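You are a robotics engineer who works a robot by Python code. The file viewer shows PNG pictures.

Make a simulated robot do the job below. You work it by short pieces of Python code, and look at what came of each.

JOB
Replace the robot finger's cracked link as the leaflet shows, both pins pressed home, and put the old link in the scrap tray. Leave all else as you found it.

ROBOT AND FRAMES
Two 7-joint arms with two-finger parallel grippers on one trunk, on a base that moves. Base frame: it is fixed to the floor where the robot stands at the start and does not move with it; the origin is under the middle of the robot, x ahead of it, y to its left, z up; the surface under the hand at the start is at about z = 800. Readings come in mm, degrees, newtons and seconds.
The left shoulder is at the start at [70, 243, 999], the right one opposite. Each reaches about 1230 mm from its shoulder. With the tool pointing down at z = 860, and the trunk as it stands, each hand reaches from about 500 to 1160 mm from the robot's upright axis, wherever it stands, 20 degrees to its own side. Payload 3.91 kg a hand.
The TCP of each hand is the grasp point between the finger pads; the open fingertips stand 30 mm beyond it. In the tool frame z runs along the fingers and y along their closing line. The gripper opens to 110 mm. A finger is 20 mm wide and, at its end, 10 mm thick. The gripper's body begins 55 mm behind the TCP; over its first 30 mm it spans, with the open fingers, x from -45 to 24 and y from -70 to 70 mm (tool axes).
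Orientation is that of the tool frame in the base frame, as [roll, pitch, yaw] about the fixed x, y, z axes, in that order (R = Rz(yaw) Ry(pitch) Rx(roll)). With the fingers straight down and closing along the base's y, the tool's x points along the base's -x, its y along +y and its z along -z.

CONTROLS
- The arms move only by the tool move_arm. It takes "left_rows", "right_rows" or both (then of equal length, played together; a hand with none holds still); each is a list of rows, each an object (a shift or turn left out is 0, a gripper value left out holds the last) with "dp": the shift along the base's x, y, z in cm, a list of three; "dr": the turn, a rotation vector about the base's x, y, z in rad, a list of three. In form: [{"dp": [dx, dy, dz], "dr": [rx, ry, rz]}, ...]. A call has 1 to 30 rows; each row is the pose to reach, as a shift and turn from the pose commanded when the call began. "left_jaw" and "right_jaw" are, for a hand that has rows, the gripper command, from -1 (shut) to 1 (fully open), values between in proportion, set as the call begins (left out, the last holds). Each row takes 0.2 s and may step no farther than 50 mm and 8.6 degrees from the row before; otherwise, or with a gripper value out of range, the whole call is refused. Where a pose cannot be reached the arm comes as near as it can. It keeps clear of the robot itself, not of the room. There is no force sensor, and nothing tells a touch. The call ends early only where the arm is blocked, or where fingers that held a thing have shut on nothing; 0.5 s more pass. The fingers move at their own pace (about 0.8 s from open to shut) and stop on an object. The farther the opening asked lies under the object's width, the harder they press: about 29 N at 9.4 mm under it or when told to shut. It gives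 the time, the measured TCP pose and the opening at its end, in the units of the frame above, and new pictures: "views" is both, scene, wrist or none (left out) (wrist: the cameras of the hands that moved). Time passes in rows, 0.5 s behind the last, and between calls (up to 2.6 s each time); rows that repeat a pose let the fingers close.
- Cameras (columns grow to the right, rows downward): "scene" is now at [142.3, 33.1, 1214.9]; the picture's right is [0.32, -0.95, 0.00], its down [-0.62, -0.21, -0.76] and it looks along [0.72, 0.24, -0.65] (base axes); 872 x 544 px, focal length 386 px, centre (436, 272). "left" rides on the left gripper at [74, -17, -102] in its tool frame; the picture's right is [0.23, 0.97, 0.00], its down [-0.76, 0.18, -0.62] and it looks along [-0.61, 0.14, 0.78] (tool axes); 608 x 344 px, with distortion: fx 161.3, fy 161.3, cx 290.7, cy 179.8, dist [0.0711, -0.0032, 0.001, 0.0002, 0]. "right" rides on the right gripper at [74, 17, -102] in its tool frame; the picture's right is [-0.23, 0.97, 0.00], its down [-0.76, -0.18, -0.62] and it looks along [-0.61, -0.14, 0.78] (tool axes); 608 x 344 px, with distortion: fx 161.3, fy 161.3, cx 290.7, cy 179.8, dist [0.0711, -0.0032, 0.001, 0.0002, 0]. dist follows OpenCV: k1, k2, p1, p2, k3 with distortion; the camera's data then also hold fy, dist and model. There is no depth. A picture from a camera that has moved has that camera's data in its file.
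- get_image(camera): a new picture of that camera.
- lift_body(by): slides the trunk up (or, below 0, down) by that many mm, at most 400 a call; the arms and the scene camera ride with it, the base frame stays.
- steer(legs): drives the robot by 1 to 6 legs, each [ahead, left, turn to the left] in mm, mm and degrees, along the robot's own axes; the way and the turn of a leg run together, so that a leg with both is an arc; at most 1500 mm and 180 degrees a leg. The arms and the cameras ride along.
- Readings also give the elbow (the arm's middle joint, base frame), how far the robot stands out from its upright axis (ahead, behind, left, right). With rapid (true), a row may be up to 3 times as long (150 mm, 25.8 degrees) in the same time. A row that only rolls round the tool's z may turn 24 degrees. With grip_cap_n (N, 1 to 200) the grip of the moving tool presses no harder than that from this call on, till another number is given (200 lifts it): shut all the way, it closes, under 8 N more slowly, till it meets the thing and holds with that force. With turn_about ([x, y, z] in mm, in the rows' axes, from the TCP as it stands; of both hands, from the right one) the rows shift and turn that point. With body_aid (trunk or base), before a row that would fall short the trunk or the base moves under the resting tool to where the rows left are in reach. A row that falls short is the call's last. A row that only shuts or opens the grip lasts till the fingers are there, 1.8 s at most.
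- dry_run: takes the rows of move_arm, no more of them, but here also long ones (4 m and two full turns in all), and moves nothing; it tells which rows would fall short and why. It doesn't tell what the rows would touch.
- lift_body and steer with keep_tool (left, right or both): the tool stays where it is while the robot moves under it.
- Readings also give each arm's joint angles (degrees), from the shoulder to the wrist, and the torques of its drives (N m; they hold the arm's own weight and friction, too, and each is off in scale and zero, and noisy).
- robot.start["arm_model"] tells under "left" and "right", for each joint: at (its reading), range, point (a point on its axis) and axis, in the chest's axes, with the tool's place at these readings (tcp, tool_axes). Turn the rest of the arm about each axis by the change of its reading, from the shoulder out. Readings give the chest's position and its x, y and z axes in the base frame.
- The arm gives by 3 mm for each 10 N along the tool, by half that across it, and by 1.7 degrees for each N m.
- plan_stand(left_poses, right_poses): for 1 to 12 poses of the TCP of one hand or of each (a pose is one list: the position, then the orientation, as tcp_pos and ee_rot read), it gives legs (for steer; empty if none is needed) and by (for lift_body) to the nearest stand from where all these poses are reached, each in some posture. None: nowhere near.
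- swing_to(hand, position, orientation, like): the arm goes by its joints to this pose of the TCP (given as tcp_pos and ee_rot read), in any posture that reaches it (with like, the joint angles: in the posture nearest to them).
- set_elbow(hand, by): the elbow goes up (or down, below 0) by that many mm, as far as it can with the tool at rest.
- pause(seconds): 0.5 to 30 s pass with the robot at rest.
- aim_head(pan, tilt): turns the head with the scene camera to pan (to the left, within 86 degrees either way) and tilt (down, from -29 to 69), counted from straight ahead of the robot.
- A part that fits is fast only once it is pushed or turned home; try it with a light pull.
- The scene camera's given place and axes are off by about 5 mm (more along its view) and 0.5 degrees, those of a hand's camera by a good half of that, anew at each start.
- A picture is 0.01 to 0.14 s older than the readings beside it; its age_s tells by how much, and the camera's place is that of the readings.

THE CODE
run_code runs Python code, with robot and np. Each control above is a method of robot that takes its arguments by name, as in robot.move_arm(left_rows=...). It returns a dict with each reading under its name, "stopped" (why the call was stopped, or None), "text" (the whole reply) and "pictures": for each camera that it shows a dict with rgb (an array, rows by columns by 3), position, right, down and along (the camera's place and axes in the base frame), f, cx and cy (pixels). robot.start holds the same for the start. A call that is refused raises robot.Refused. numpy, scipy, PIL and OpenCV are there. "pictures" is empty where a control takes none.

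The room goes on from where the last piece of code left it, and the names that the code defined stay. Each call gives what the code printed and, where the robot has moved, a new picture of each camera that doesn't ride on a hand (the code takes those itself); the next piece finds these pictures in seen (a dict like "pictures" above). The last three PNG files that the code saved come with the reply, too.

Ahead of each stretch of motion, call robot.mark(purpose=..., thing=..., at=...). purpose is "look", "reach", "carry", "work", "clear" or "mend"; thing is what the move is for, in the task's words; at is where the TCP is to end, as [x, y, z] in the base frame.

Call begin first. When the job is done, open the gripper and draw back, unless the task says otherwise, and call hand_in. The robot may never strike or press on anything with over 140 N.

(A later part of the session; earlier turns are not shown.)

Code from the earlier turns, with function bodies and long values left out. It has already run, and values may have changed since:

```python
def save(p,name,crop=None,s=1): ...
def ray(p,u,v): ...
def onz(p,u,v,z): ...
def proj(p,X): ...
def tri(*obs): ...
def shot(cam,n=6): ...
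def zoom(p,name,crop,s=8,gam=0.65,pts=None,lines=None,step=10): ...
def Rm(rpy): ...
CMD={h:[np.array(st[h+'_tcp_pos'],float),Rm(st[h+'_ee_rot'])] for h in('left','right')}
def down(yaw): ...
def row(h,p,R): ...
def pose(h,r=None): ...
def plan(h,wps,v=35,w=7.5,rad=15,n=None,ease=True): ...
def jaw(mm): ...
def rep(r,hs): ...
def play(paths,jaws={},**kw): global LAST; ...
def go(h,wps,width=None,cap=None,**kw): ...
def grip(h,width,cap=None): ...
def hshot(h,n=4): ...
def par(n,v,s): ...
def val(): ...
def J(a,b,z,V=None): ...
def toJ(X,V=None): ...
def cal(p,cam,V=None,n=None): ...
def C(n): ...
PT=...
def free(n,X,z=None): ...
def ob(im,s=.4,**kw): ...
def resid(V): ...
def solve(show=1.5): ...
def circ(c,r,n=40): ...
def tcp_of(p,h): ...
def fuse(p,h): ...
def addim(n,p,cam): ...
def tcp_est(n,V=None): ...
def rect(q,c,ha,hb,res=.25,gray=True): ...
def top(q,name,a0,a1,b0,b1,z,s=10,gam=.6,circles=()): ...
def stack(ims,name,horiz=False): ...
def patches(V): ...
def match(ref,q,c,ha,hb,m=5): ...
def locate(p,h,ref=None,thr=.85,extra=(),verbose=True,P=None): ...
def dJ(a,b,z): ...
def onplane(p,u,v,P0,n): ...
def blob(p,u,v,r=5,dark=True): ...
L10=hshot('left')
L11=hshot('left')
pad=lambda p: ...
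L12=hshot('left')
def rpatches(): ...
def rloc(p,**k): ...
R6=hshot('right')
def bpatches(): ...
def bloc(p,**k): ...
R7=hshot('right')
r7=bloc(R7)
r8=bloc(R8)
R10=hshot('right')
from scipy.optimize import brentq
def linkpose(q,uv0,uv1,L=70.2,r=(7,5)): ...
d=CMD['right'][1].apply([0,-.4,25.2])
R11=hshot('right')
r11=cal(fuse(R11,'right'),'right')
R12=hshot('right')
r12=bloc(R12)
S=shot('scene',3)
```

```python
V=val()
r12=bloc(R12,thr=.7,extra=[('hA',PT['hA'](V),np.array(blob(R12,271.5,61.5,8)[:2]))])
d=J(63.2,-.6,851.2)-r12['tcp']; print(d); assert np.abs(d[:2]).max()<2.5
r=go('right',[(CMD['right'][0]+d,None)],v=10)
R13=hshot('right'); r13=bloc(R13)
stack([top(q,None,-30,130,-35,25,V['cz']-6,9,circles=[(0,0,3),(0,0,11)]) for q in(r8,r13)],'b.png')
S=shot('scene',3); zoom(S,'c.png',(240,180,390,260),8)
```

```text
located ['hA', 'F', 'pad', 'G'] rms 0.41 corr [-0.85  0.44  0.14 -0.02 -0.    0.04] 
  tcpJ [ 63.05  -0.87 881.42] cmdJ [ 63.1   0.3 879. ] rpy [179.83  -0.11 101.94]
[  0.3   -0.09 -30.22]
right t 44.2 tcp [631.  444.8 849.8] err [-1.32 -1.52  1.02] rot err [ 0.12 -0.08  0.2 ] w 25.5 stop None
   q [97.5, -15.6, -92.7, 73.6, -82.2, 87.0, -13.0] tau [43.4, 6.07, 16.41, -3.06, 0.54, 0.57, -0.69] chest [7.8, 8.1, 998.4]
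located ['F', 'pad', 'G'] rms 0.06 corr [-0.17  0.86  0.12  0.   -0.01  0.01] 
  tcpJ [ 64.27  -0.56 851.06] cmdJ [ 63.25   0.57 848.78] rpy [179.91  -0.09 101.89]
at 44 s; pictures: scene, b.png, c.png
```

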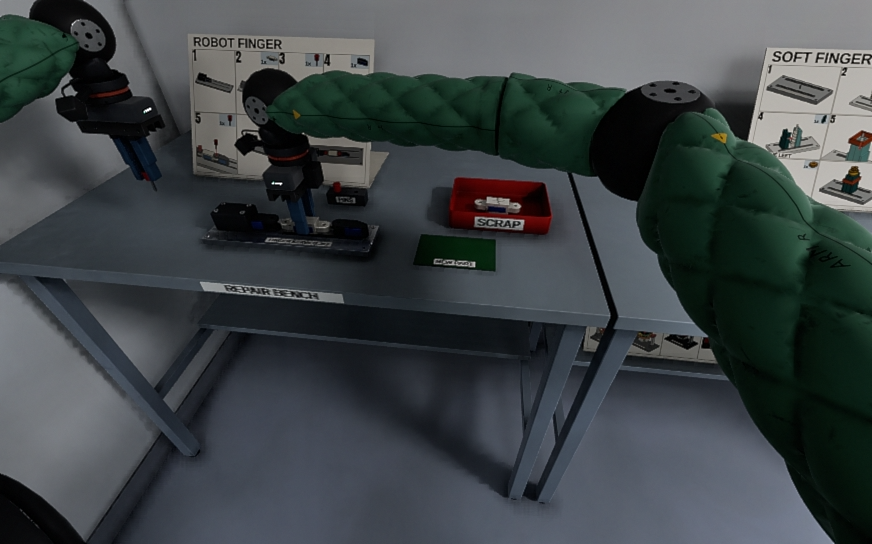

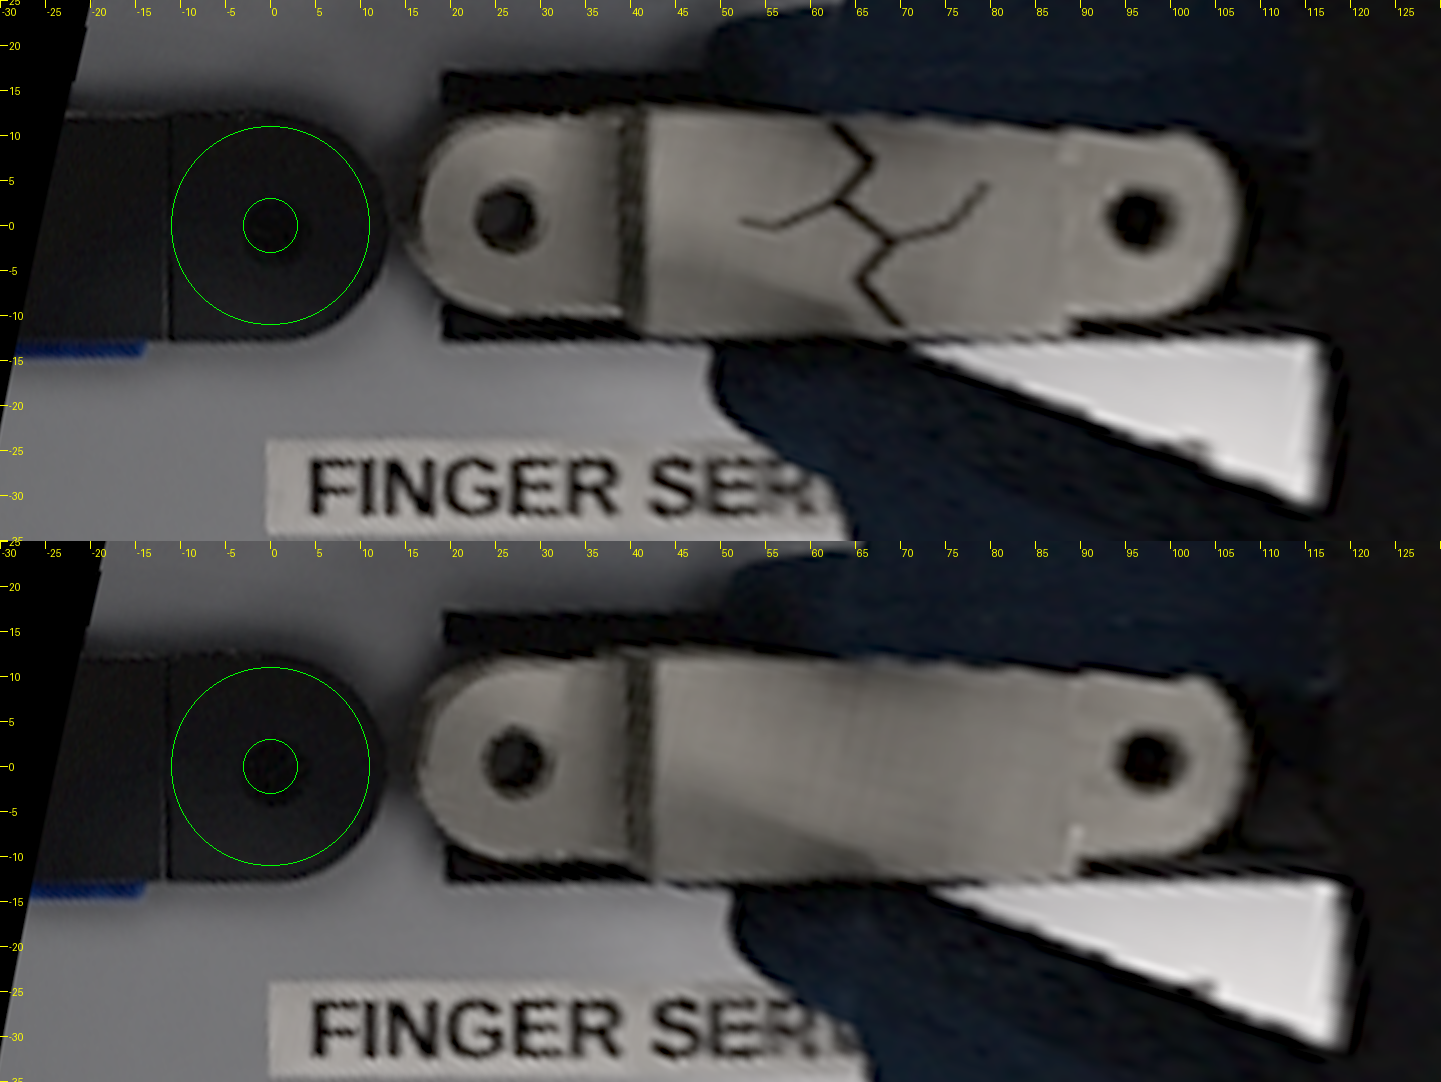

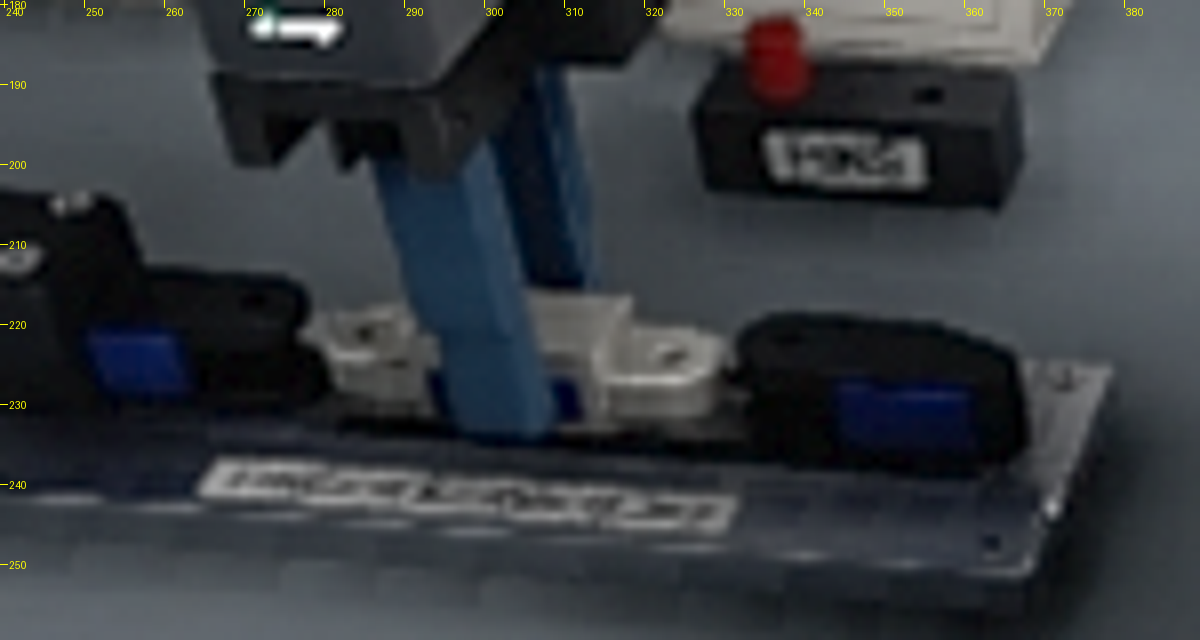

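```python
robot.mark(purpose='work',thing='new link',at=list(J(36.7,-.5,851)))
c0=CMD['right'][0].copy()
r=go('right',[(c0+dJ(-10,0,-.1),None)],v=7)
R14=hshot('right'); r14=bloc(R14); linkpose(r14,(280,111),(298.5,184.7))
h=toJ(onz(r14,*blob(R14,298.5,184,5)[:2],829.5)); h13=toJ(onz(r13,*blob(R13,298.5,184,5)[:2],829.5)); h7=toJ(onz(r7,*blob(R7,298.5,184,5)[:2],829.5)); h6=toJ(onz(C('R6'),*blob(R6,298,185,5)[:2],829.5))
print(h13,h,h7,h6)
if h13[0]-h[0]>8.5:
    r=go('right',[(CMD['right'][0]+dJ(h6[0]-h[0],0,0),None)],v=7)
    R15=hshot('right'); r15=bloc(R15); print(toJ(onz(r15,*blob(R15,298.5,184,5)[:2],829.5)))
    stack([top(q,None,-30,100,-35,25,V['cz'],11,circles=[(0,0,3),(0,0,11)]) for q in(C('R6'),r15)],'b.png')
S=shot('scene',3); zoom(S,'c.png',(240,180,390,260),8)
```

```text
right t 45.0 tcp [629.1 454.8 850.3] err [-1.2  -1.31  1.62] rot err [-0.02  0.1   0.2 ] w 25.5 stop None
   q [97.5, -16.9, -92.7, 72.0, -82.0, 87.3, -13.3] tau [45.71, 5.78, 16.53, -2.83, 0.4, 0.13, -0.65] chest [7.4, 8.1, 999.3]
located ['F', 'pad', 'G'] rms 0.02 corr [-0.19  0.64 -0.07  0.    0.   -0.  ] 
  tcpJ [ 54.21  -0.16 851.04] cmdJ [ 53.25   0.57 848.68] rpy [-179.94    0.12  101.87]
px [278.6  108.85   6.  ] [298.6  183.81   3.59] centreJ [ 51.16   0.86 831.06] yaw 102.21 in tool [ 3.1   1.05 19.97] world off [  0.38   3.2  -19.98] dyaw 0.33
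[ 97.69   0.62 829.5 ] [ 87.56   1.01 829.5 ] [ 69.66   0.79 829.5 ] [ 69.97   0.03 829.5 ]
right t 46.3 tcp [624.8 471.3 849.5] err [-1.96 -2.04  0.82] rot err [-0.   0.   0.2] w 25.5 stop None
   q [97.5, -18.9, -92.6, 69.7, -82.0, 87.4, -13.6] tau [43.11, 5.02, 15.03, -2.63, 0.4, -0.19, -0.56] chest [7.5, 8.0, 999.3]
located ['F', 'bnr', 'pad', 'G'] rms 0.08 corr [ 0.67  0.64  0.68 -0.01  0.01 -0.02] 
  tcpJ [ 37.33  -0.29 850.86] cmdJ [ 35.65   0.57 848.68] rpy [-179.95    0.06  101.83]
[ 70.43   0.9  829.5 ]
at 46 s; pictures: scene, b.png, c.png
```

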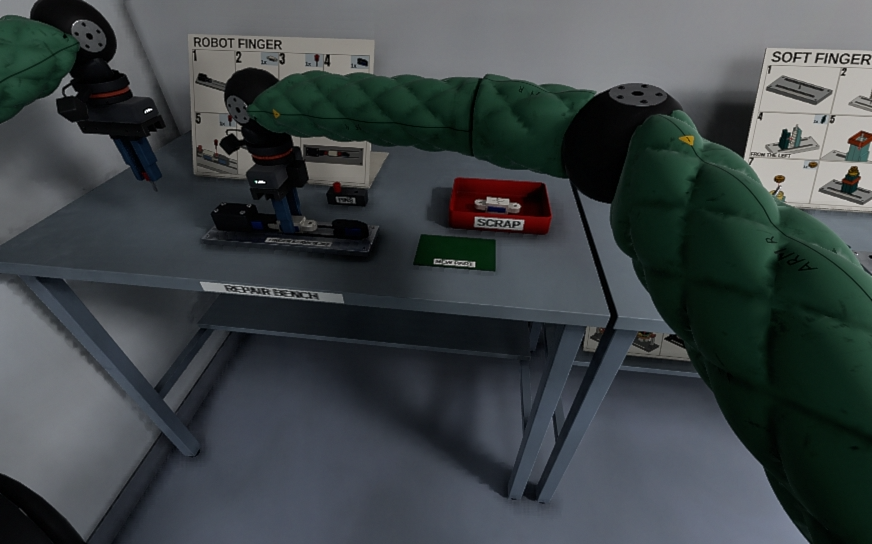

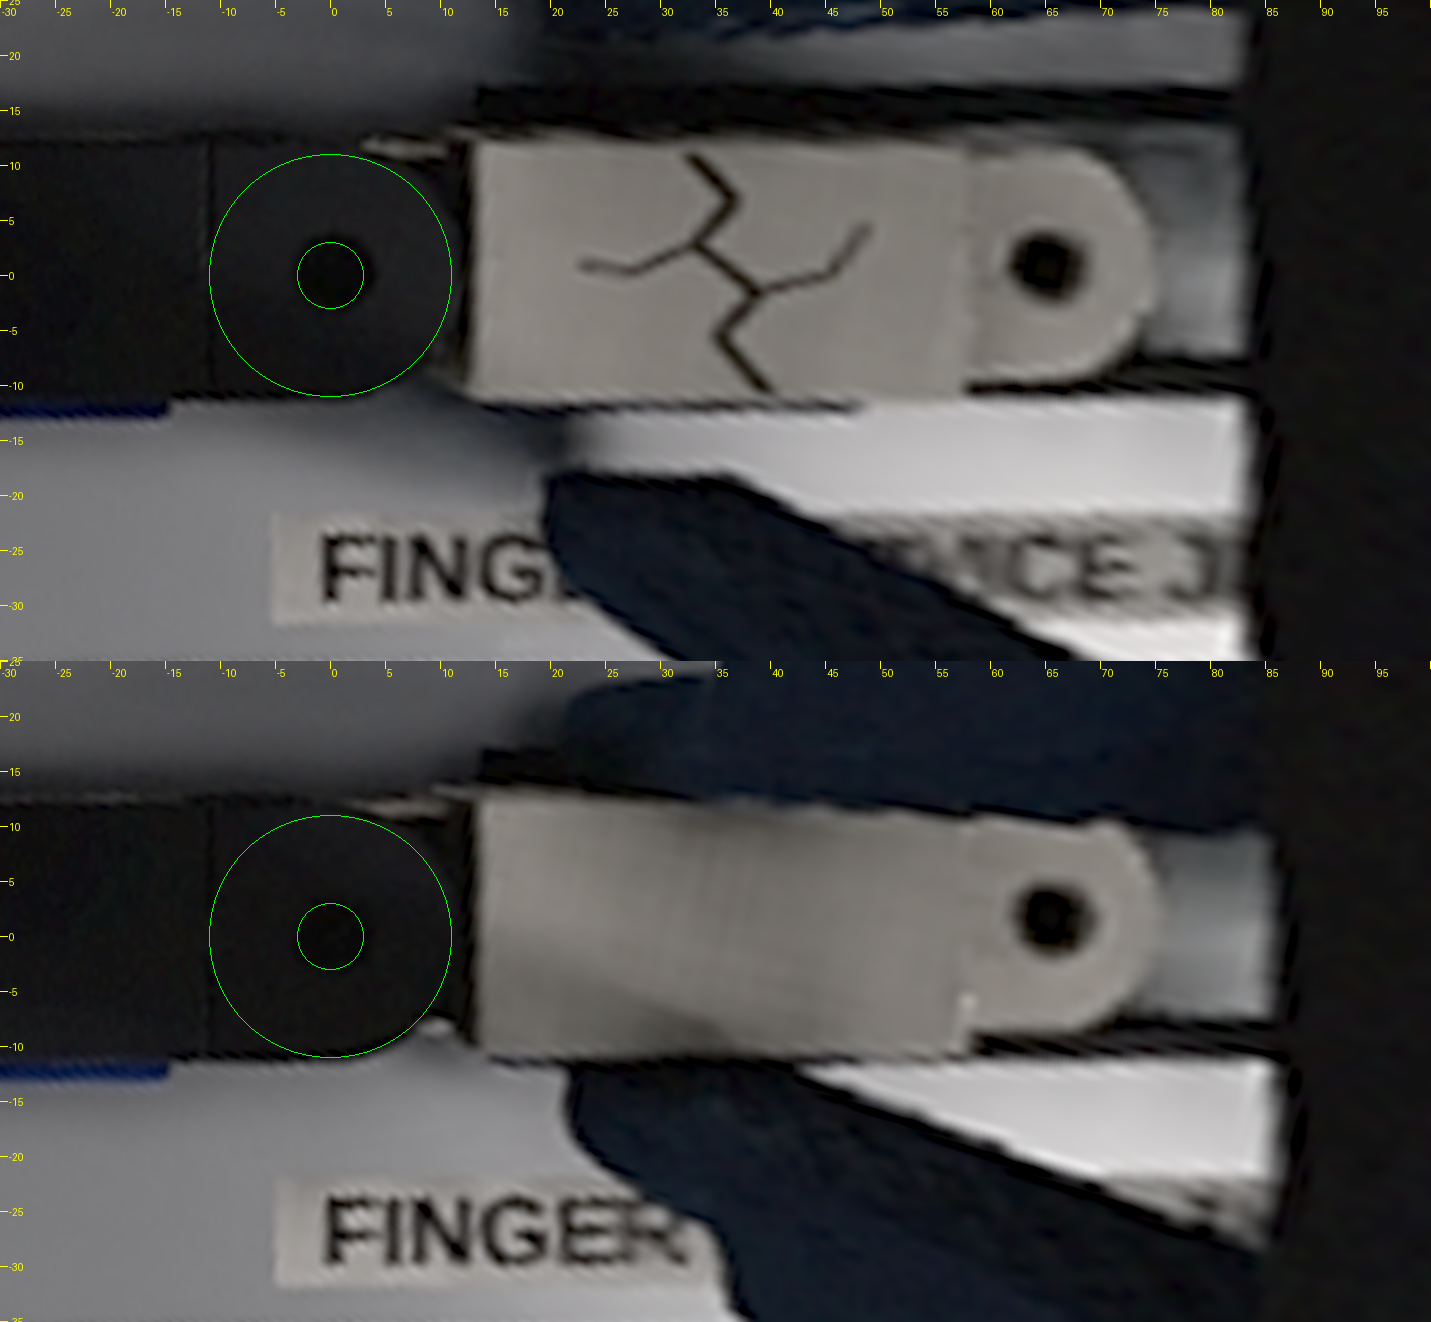

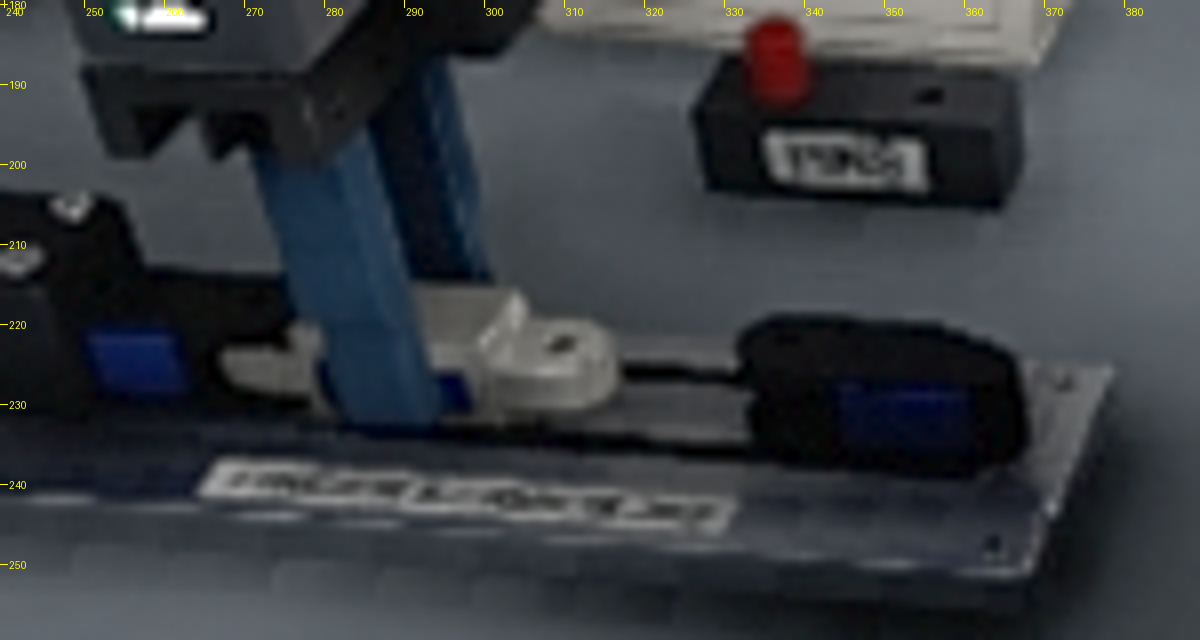

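```python
r=play({'right':[(CMD['right'][0]+dJ(-.6,-.8,0),CMD['right'][1])]})
R16=hshot('right'); r16=bloc(R16); print(toJ(onz(r16,*blob(R16,298.5,184,5)[:2],829.5)))
stack([top(q,None,-30,100,-35,25,V['cz'],11,circles=[(0,0,3),(0,0,11)]) for q in(C('R6'),r16)],'b.png')
```

```text
right t 46.7 tcp [624.5 471.6 849.6] err [-1.35 -2.17  0.92] rot err [-0.18 -0.14  0.3 ] w 25.5 stop None
   q [97.5, -18.9, -92.7, 69.8, -82.0, 87.4, -13.5] tau [44.23, 0.49, 17.27, -2.02, 0.98, -0.98, -0.5] chest [7.7, 8.0, 999.3]
located ['F', 'bnr', 'pad', 'G'] rms 0.12 corr [ 0.65  1.1   0.68 -0.    0.   -0.02] 
  tcpJ [ 36.53  -0.48 850.92] cmdJ [ 35.05  -0.23 848.68] rpy [179.95   0.17 101.87]
[ 69.76   0.78 829.5 ]
at 47 s; pictures: scene, b.png
```

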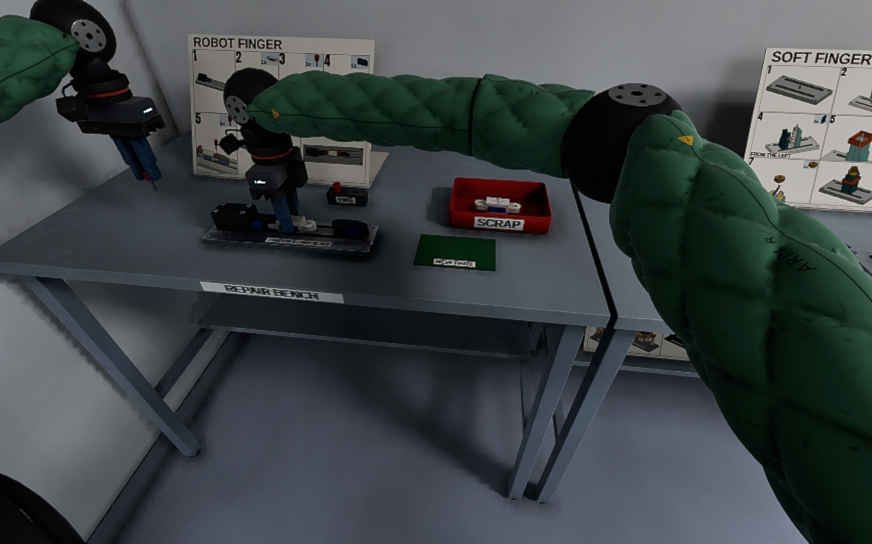

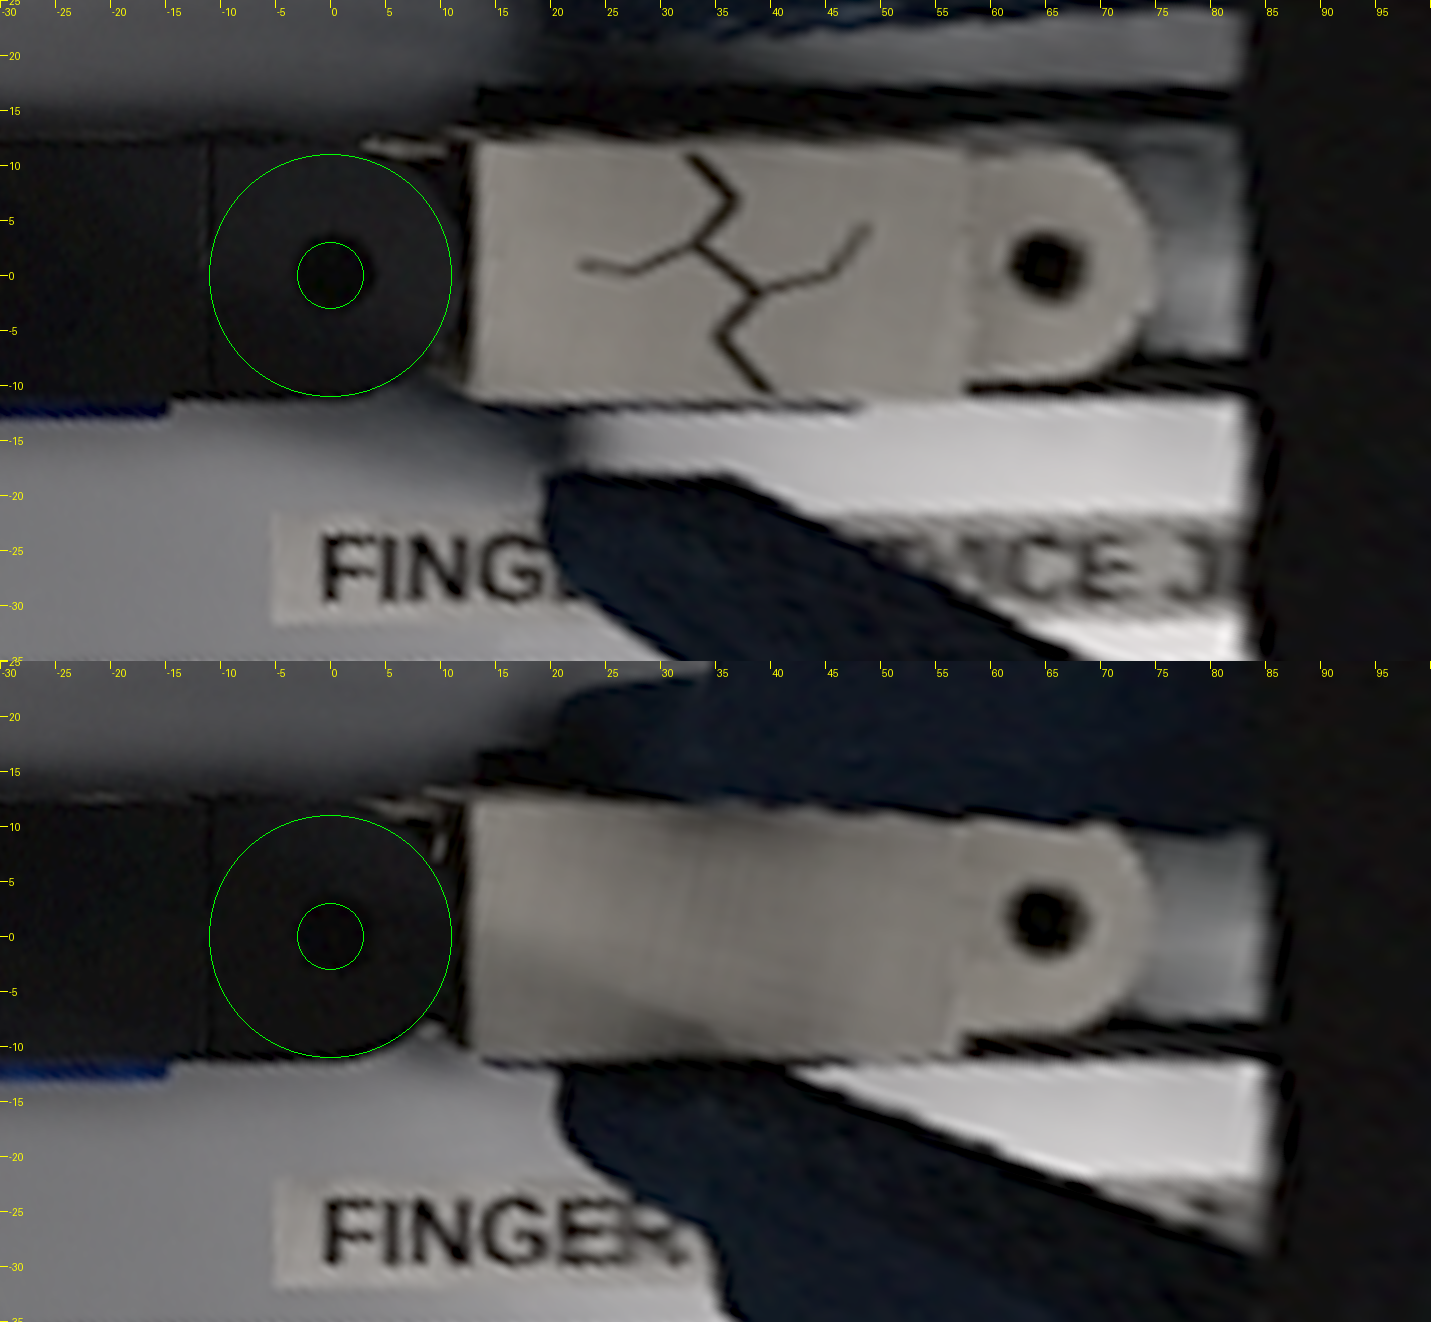

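```python
robot.mark(purpose='clear',thing='new link',at=list(J(225,0,853)))
r=grip('right',46)
R17=hshot('right'); r17=bloc(R17); h=toJ(onz(r17,*blob(R17,298.5,184,5)[:2],829.5)); print(h)
stack([top(q,None,-30,100,-35,25,V['cz'],11,circles=[(0,0,3),(0,0,11)]) for q in(C('R6'),r17)],'b.png')
assert abs(h[0]-70)<1 and abs(h[1])<1.5
pr=plan('right',[(J(225,0.3,851),None)],v=32)
pl=plan('left',[(J(-10,1.8,922),None),(J(0,2,901),None)],v=26)
robot.mark(purpose='carry',thing='pin of the base',at=list(J(0,0,903)))
r=play({'left':pl,'right':pr})
L13=hshot('left'); q13=locate(L13,'left')
q11=locate(L11,'left')
stack([zoom(q,None,(220,100,380,175),9,gam=.5,lines=[circ(J(0,0,835.5),3)]) for q in(q11,q13)],'a.png')
S=shot('scene',3); zoom(S,'c.png',(220,170,390,250),8)
```

```text
right t 47.5 tcp [623.7 473.2 849. ] err [-2.15 -0.57  0.32] rot err [-0.29 -0.06  0.3 ] w 46.5 stop None
   q [97.5, -18.9, -92.7, 69.8, -82.0, 87.4, -13.5] tau [44.42, 5.67, 17.48, -3.5, 0.66, 0.43, -0.58] chest [7.8, 8.4, 999.3]
located ['F', 'hA', 'bnr', 'pad', 'G'] rms 0.09 corr [ 0.62  0.42 -0.35  0.    0.   -0.02] 
  tcpJ [ 35.33  -1.2  849.46] cmdJ [ 35.05  -0.23 848.68] rpy [-179.98    0.23  101.91]
[ 69.58   0.82 829.5 ]
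left t 49.9 tcp [617.2 508.  903.7] err [-3.76 -0.55  2.7 ] rot err [-0.04  0.2  -0.2 ] w 14.4 stop None
   q [-33.3, 104.4, 37.9, 117.1, 101.9, -87.7, 46.8] tau [21.9, 27.79, 15.07, -0.69, 0.42, -0.14, 0.0] chest [8.2, 5.1, 998.0]
right t 49.9 tcp [663.5 287.4 851.7] err [-1.18 -0.43  0.7 ] rot err [-0.29 -0.06  0.3 ] w 46.5 stop None
   q [97.8, 1.0, -93.2, 90.2, -82.7, 86.8, -13.1] tau [49.11, 4.58, 18.76, -2.98, 0.72, 0.43, -0.48] chest [8.2, 5.1, 998.0]
located ['lab0', 'lab1', 'lab2', 'lab3', 'lab4', 'bnr', 'bfr', 'bnl', 'bfl', 'snr'] rms 0.09 corr [ 0.27 -0.19 -0.12  0.01 -0.    0.02] 
  tcpJ [ -0.27  -0.93 904.17] cmdJ [  0.   2. 901.] rpy [-179.98   -0.14 -168.5 ]
located ['lab0', 'lab1', 'lab2', 'lab3', 'lab4', 'bnr', 'bfr', 'bnl', 'bfl', 'snr', 'sfr'] rms 0.09 corr [ 0.29 -0.17  0.5  -0.05 -0.03  0.03] 
  tcpJ [  1.66  -0.22 909.02] cmdJ [  0.68   2.21 906.8 ] rpy [ 180.     -0.22 -168.53]
at 50 s; pictures: scene, b.png, a.png, c.png
```

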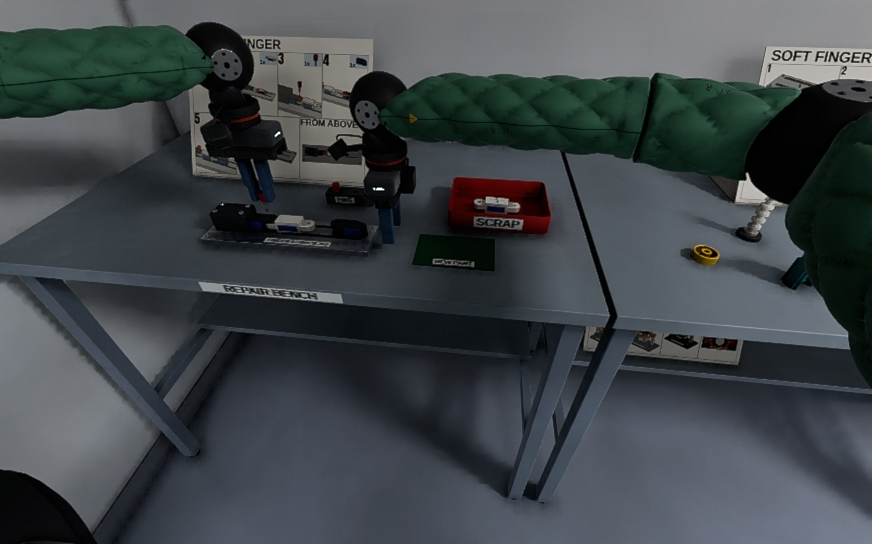

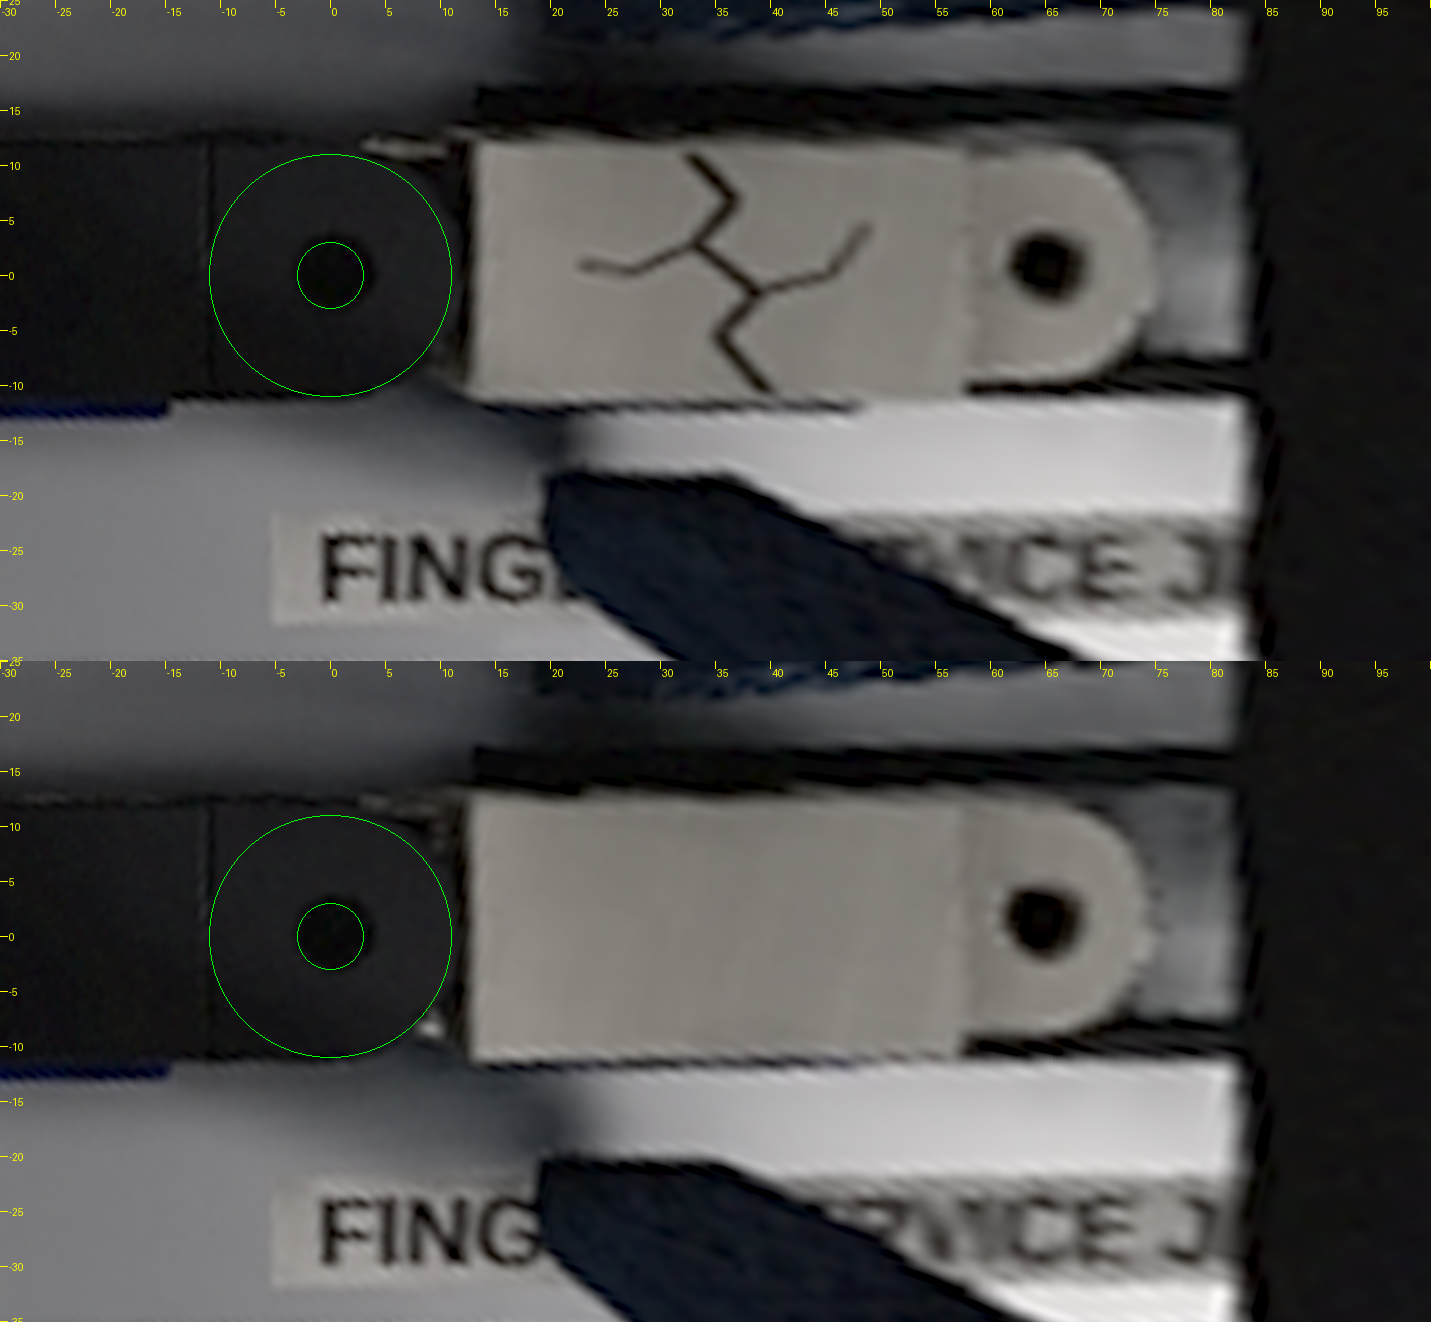

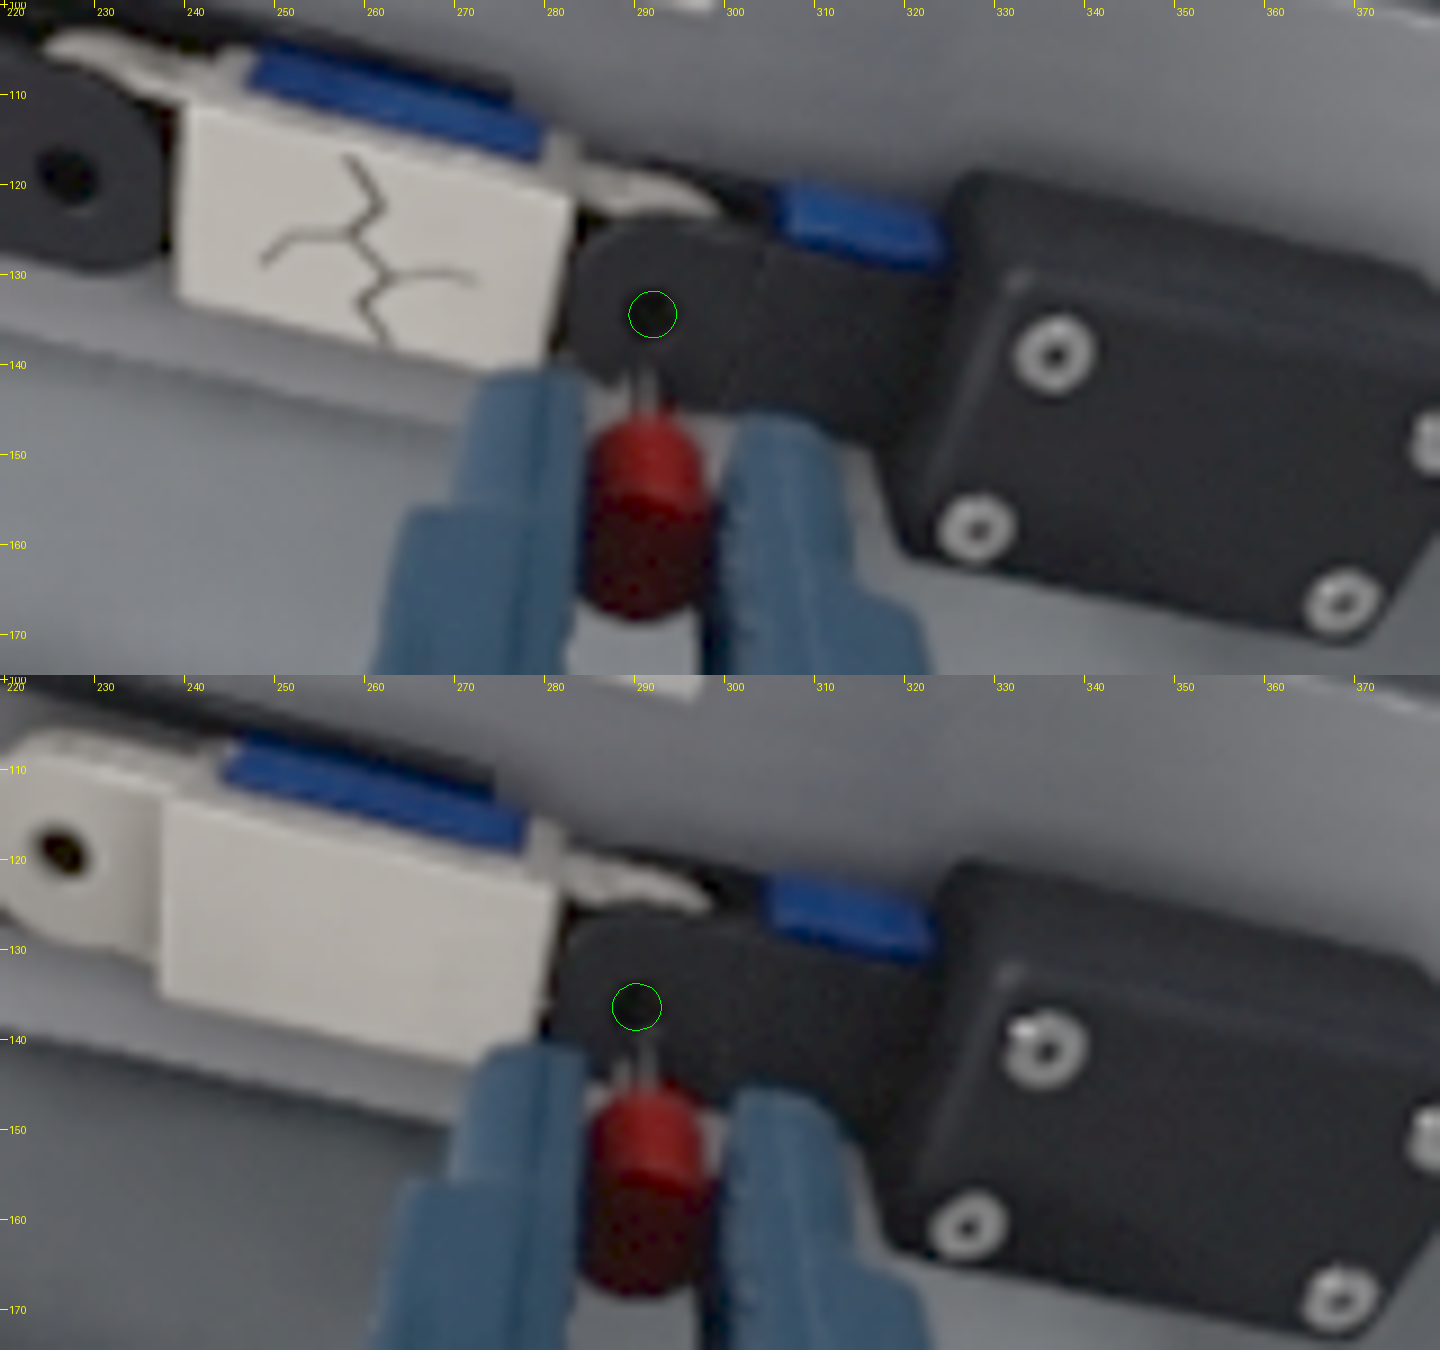

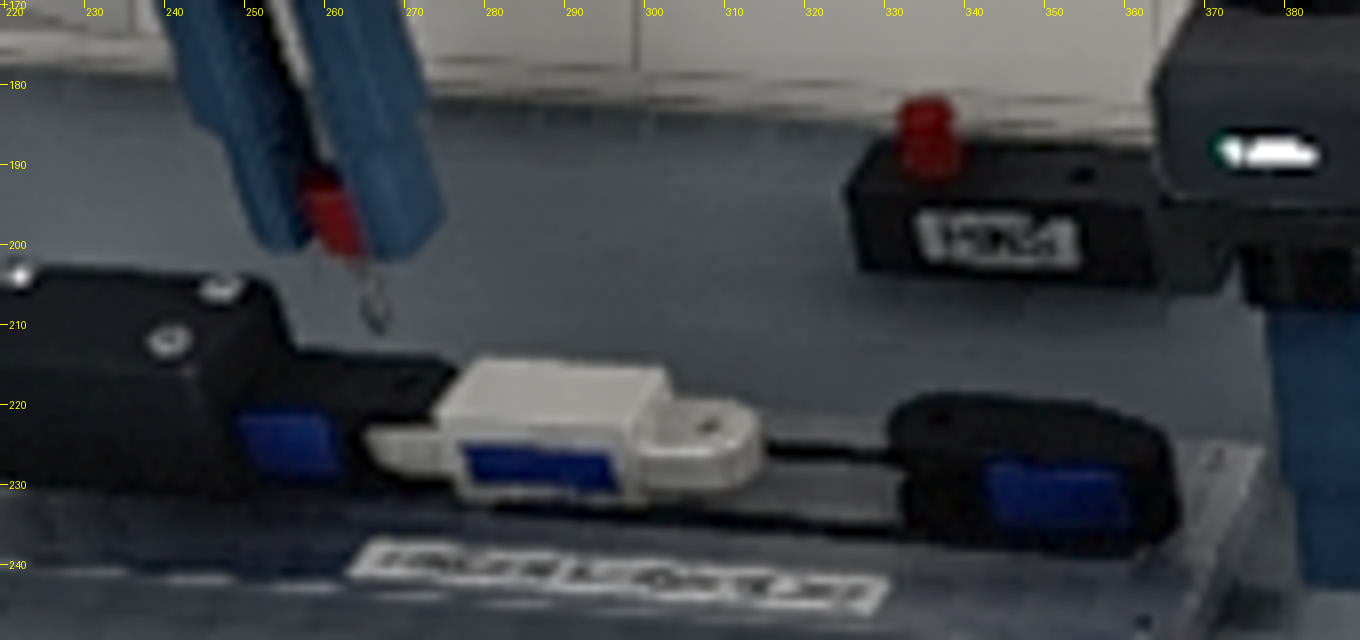

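```python
q10=locate(L10,'left'); HOME=q10['tcp'].copy()
PIN_T=q10['R'].inv().apply(J(0,0,812.5)-q10['tcp']); print('tip in tool',PIN_T)
tip=lambda q:toJ(q['tcp']+q['R'].apply(PIN_T))
t=tip(q13); print(t)
r=go('left',[(CMD['left'][0]+dJ(-t[0],-t[1],838-t[2]),None)],v=8)
L14=hshot('left'); q14=locate(L14,'left'); print('tip',tip(q14))
zoom(q14,'a.png',(240,110,360,180),10,gam=.5,lines=[circ(J(0,0,835.5),3)])
```

```text
located ['lab0', 'lab1', 'lab2', 'lab3', 'lab4', 'bnr', 'bfr', 'bnl', 'bfl', 'snr', 'sfr'] rms 0.13 corr [-0.09 -0.31  0.09 -0.13 -0.04  0.06] 
  tcpJ [  0.14  -0.11 868.39] cmdJ [  0.68   2.21 866.8 ] rpy [ 179.96   -0.31 -168.54]
tip in tool [-0.4   0.1  55.89]
[ -0.34  -0.66 848.28]
left t 50.8 tcp [620.1 507.8 893.6] err [-1.57 -0.55  2.88] rot err [ 0.06  0.22 -0.2 ] w 14.4 stop None
   q [-34.0, 104.6, 37.3, 117.0, 101.4, -86.6, 46.8] tau [21.95, 25.93, 14.62, 0.13, 0.48, 0.03, 0.01] chest [8.3, 5.0, 998.0]
located ['lab0', 'lab1', 'lab2', 'lab3', 'lab4', 'bnr', 'bfr', 'bnl', 'bfl', 'snr'] rms 0.09 corr [-0.63 -0.66 -0.38 -0.01 -0.    0.  ] 
  tcpJ [  0.37   0.81 894.  ] cmdJ [  0.34   2.66 890.72] rpy [ 179.95   -0.19 -168.52]
tip [  0.22   1.03 838.12]
at 51 s; pictures: scene, a.png
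```

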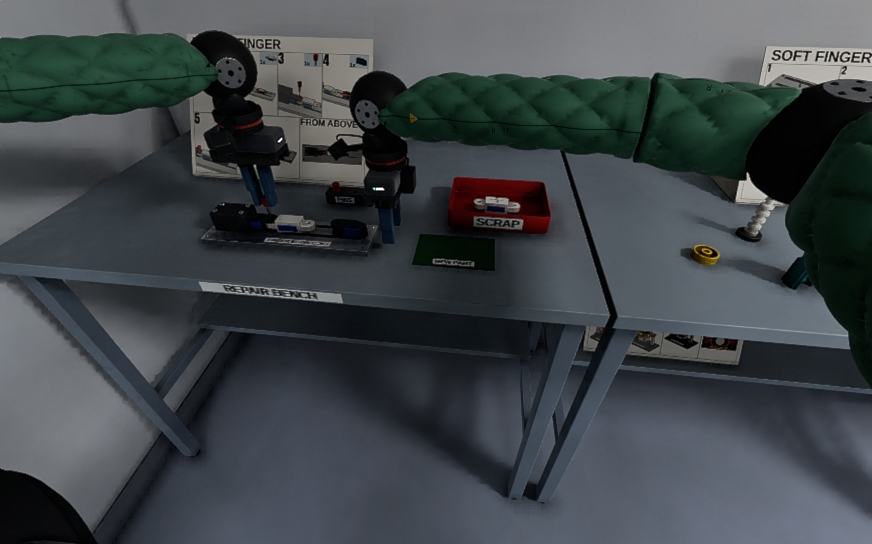

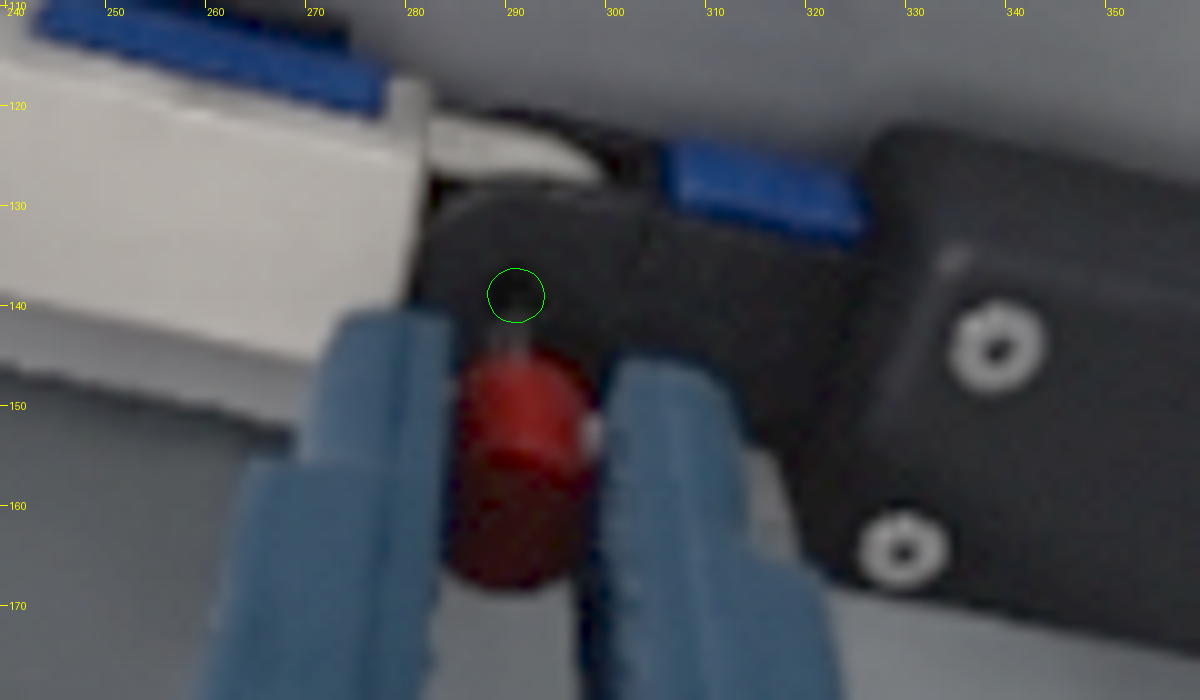

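```python
robot.mark(purpose='work',thing='pin of the base',at=list(HOME))
c=CMD['left'][0].copy(); Rl=CMD['left'][1]
r=play({'left':[(c+dJ(-.2,-.9,-1.2),Rl),(c+dJ(-.2,-.9,-4),Rl),(c+dJ(-.2,-.9,-7.5),Rl)]})
L15=hshot('left'); q15=locate(L15,'left'); print('tip',tip(q15))
def pinlines(q,T=None):
    T=PIN_T if T is None else T; c=q['tcp']+q['R'].apply(T)
    return [circ(c+[0,0,2],2.5),circ(c+[0,0,23],7),circ(c+[0,0,39.2],7.7)]
stack([zoom(q,None,(265,125,320,175),12,gam=.5,lines=pinlines(q)) for q in(cal(L12,'left'),q15)],'a.png',True)
S=shot('scene',3); zoom(S,'c.png',(220,170,390,250),8)
```

```text
left t 51.7 tcp [618.7 508.  884.4] err [-2.05 -0.36  1.18] rot err [ 0.04  0.31 -0.2 ] w 14.4 stop None
   q [-34.4, 104.5, 36.8, 117.3, 100.9, -85.9, 46.9] tau [21.69, 26.04, 14.65, -0.07, 0.39, 0.07, -0.03] chest [8.1, 5.0, 998.1]
located ['lab0', 'lab1', 'lab2', 'lab3', 'lab4', 'bnr', 'bfr', 'bnl', 'bfl', 'snr'] rms 0.08 corr [ 0.52 -0.34  0.39 -0.02 -0.   -0.02] 
  tcpJ [  0.55   0.28 885.75] cmdJ [  0.14   1.76 883.22] rpy [ 179.99   -0.3  -168.53]
tip [  0.45   0.39 829.86]
at 52 s; pictures: scene, a.png, c.png
```

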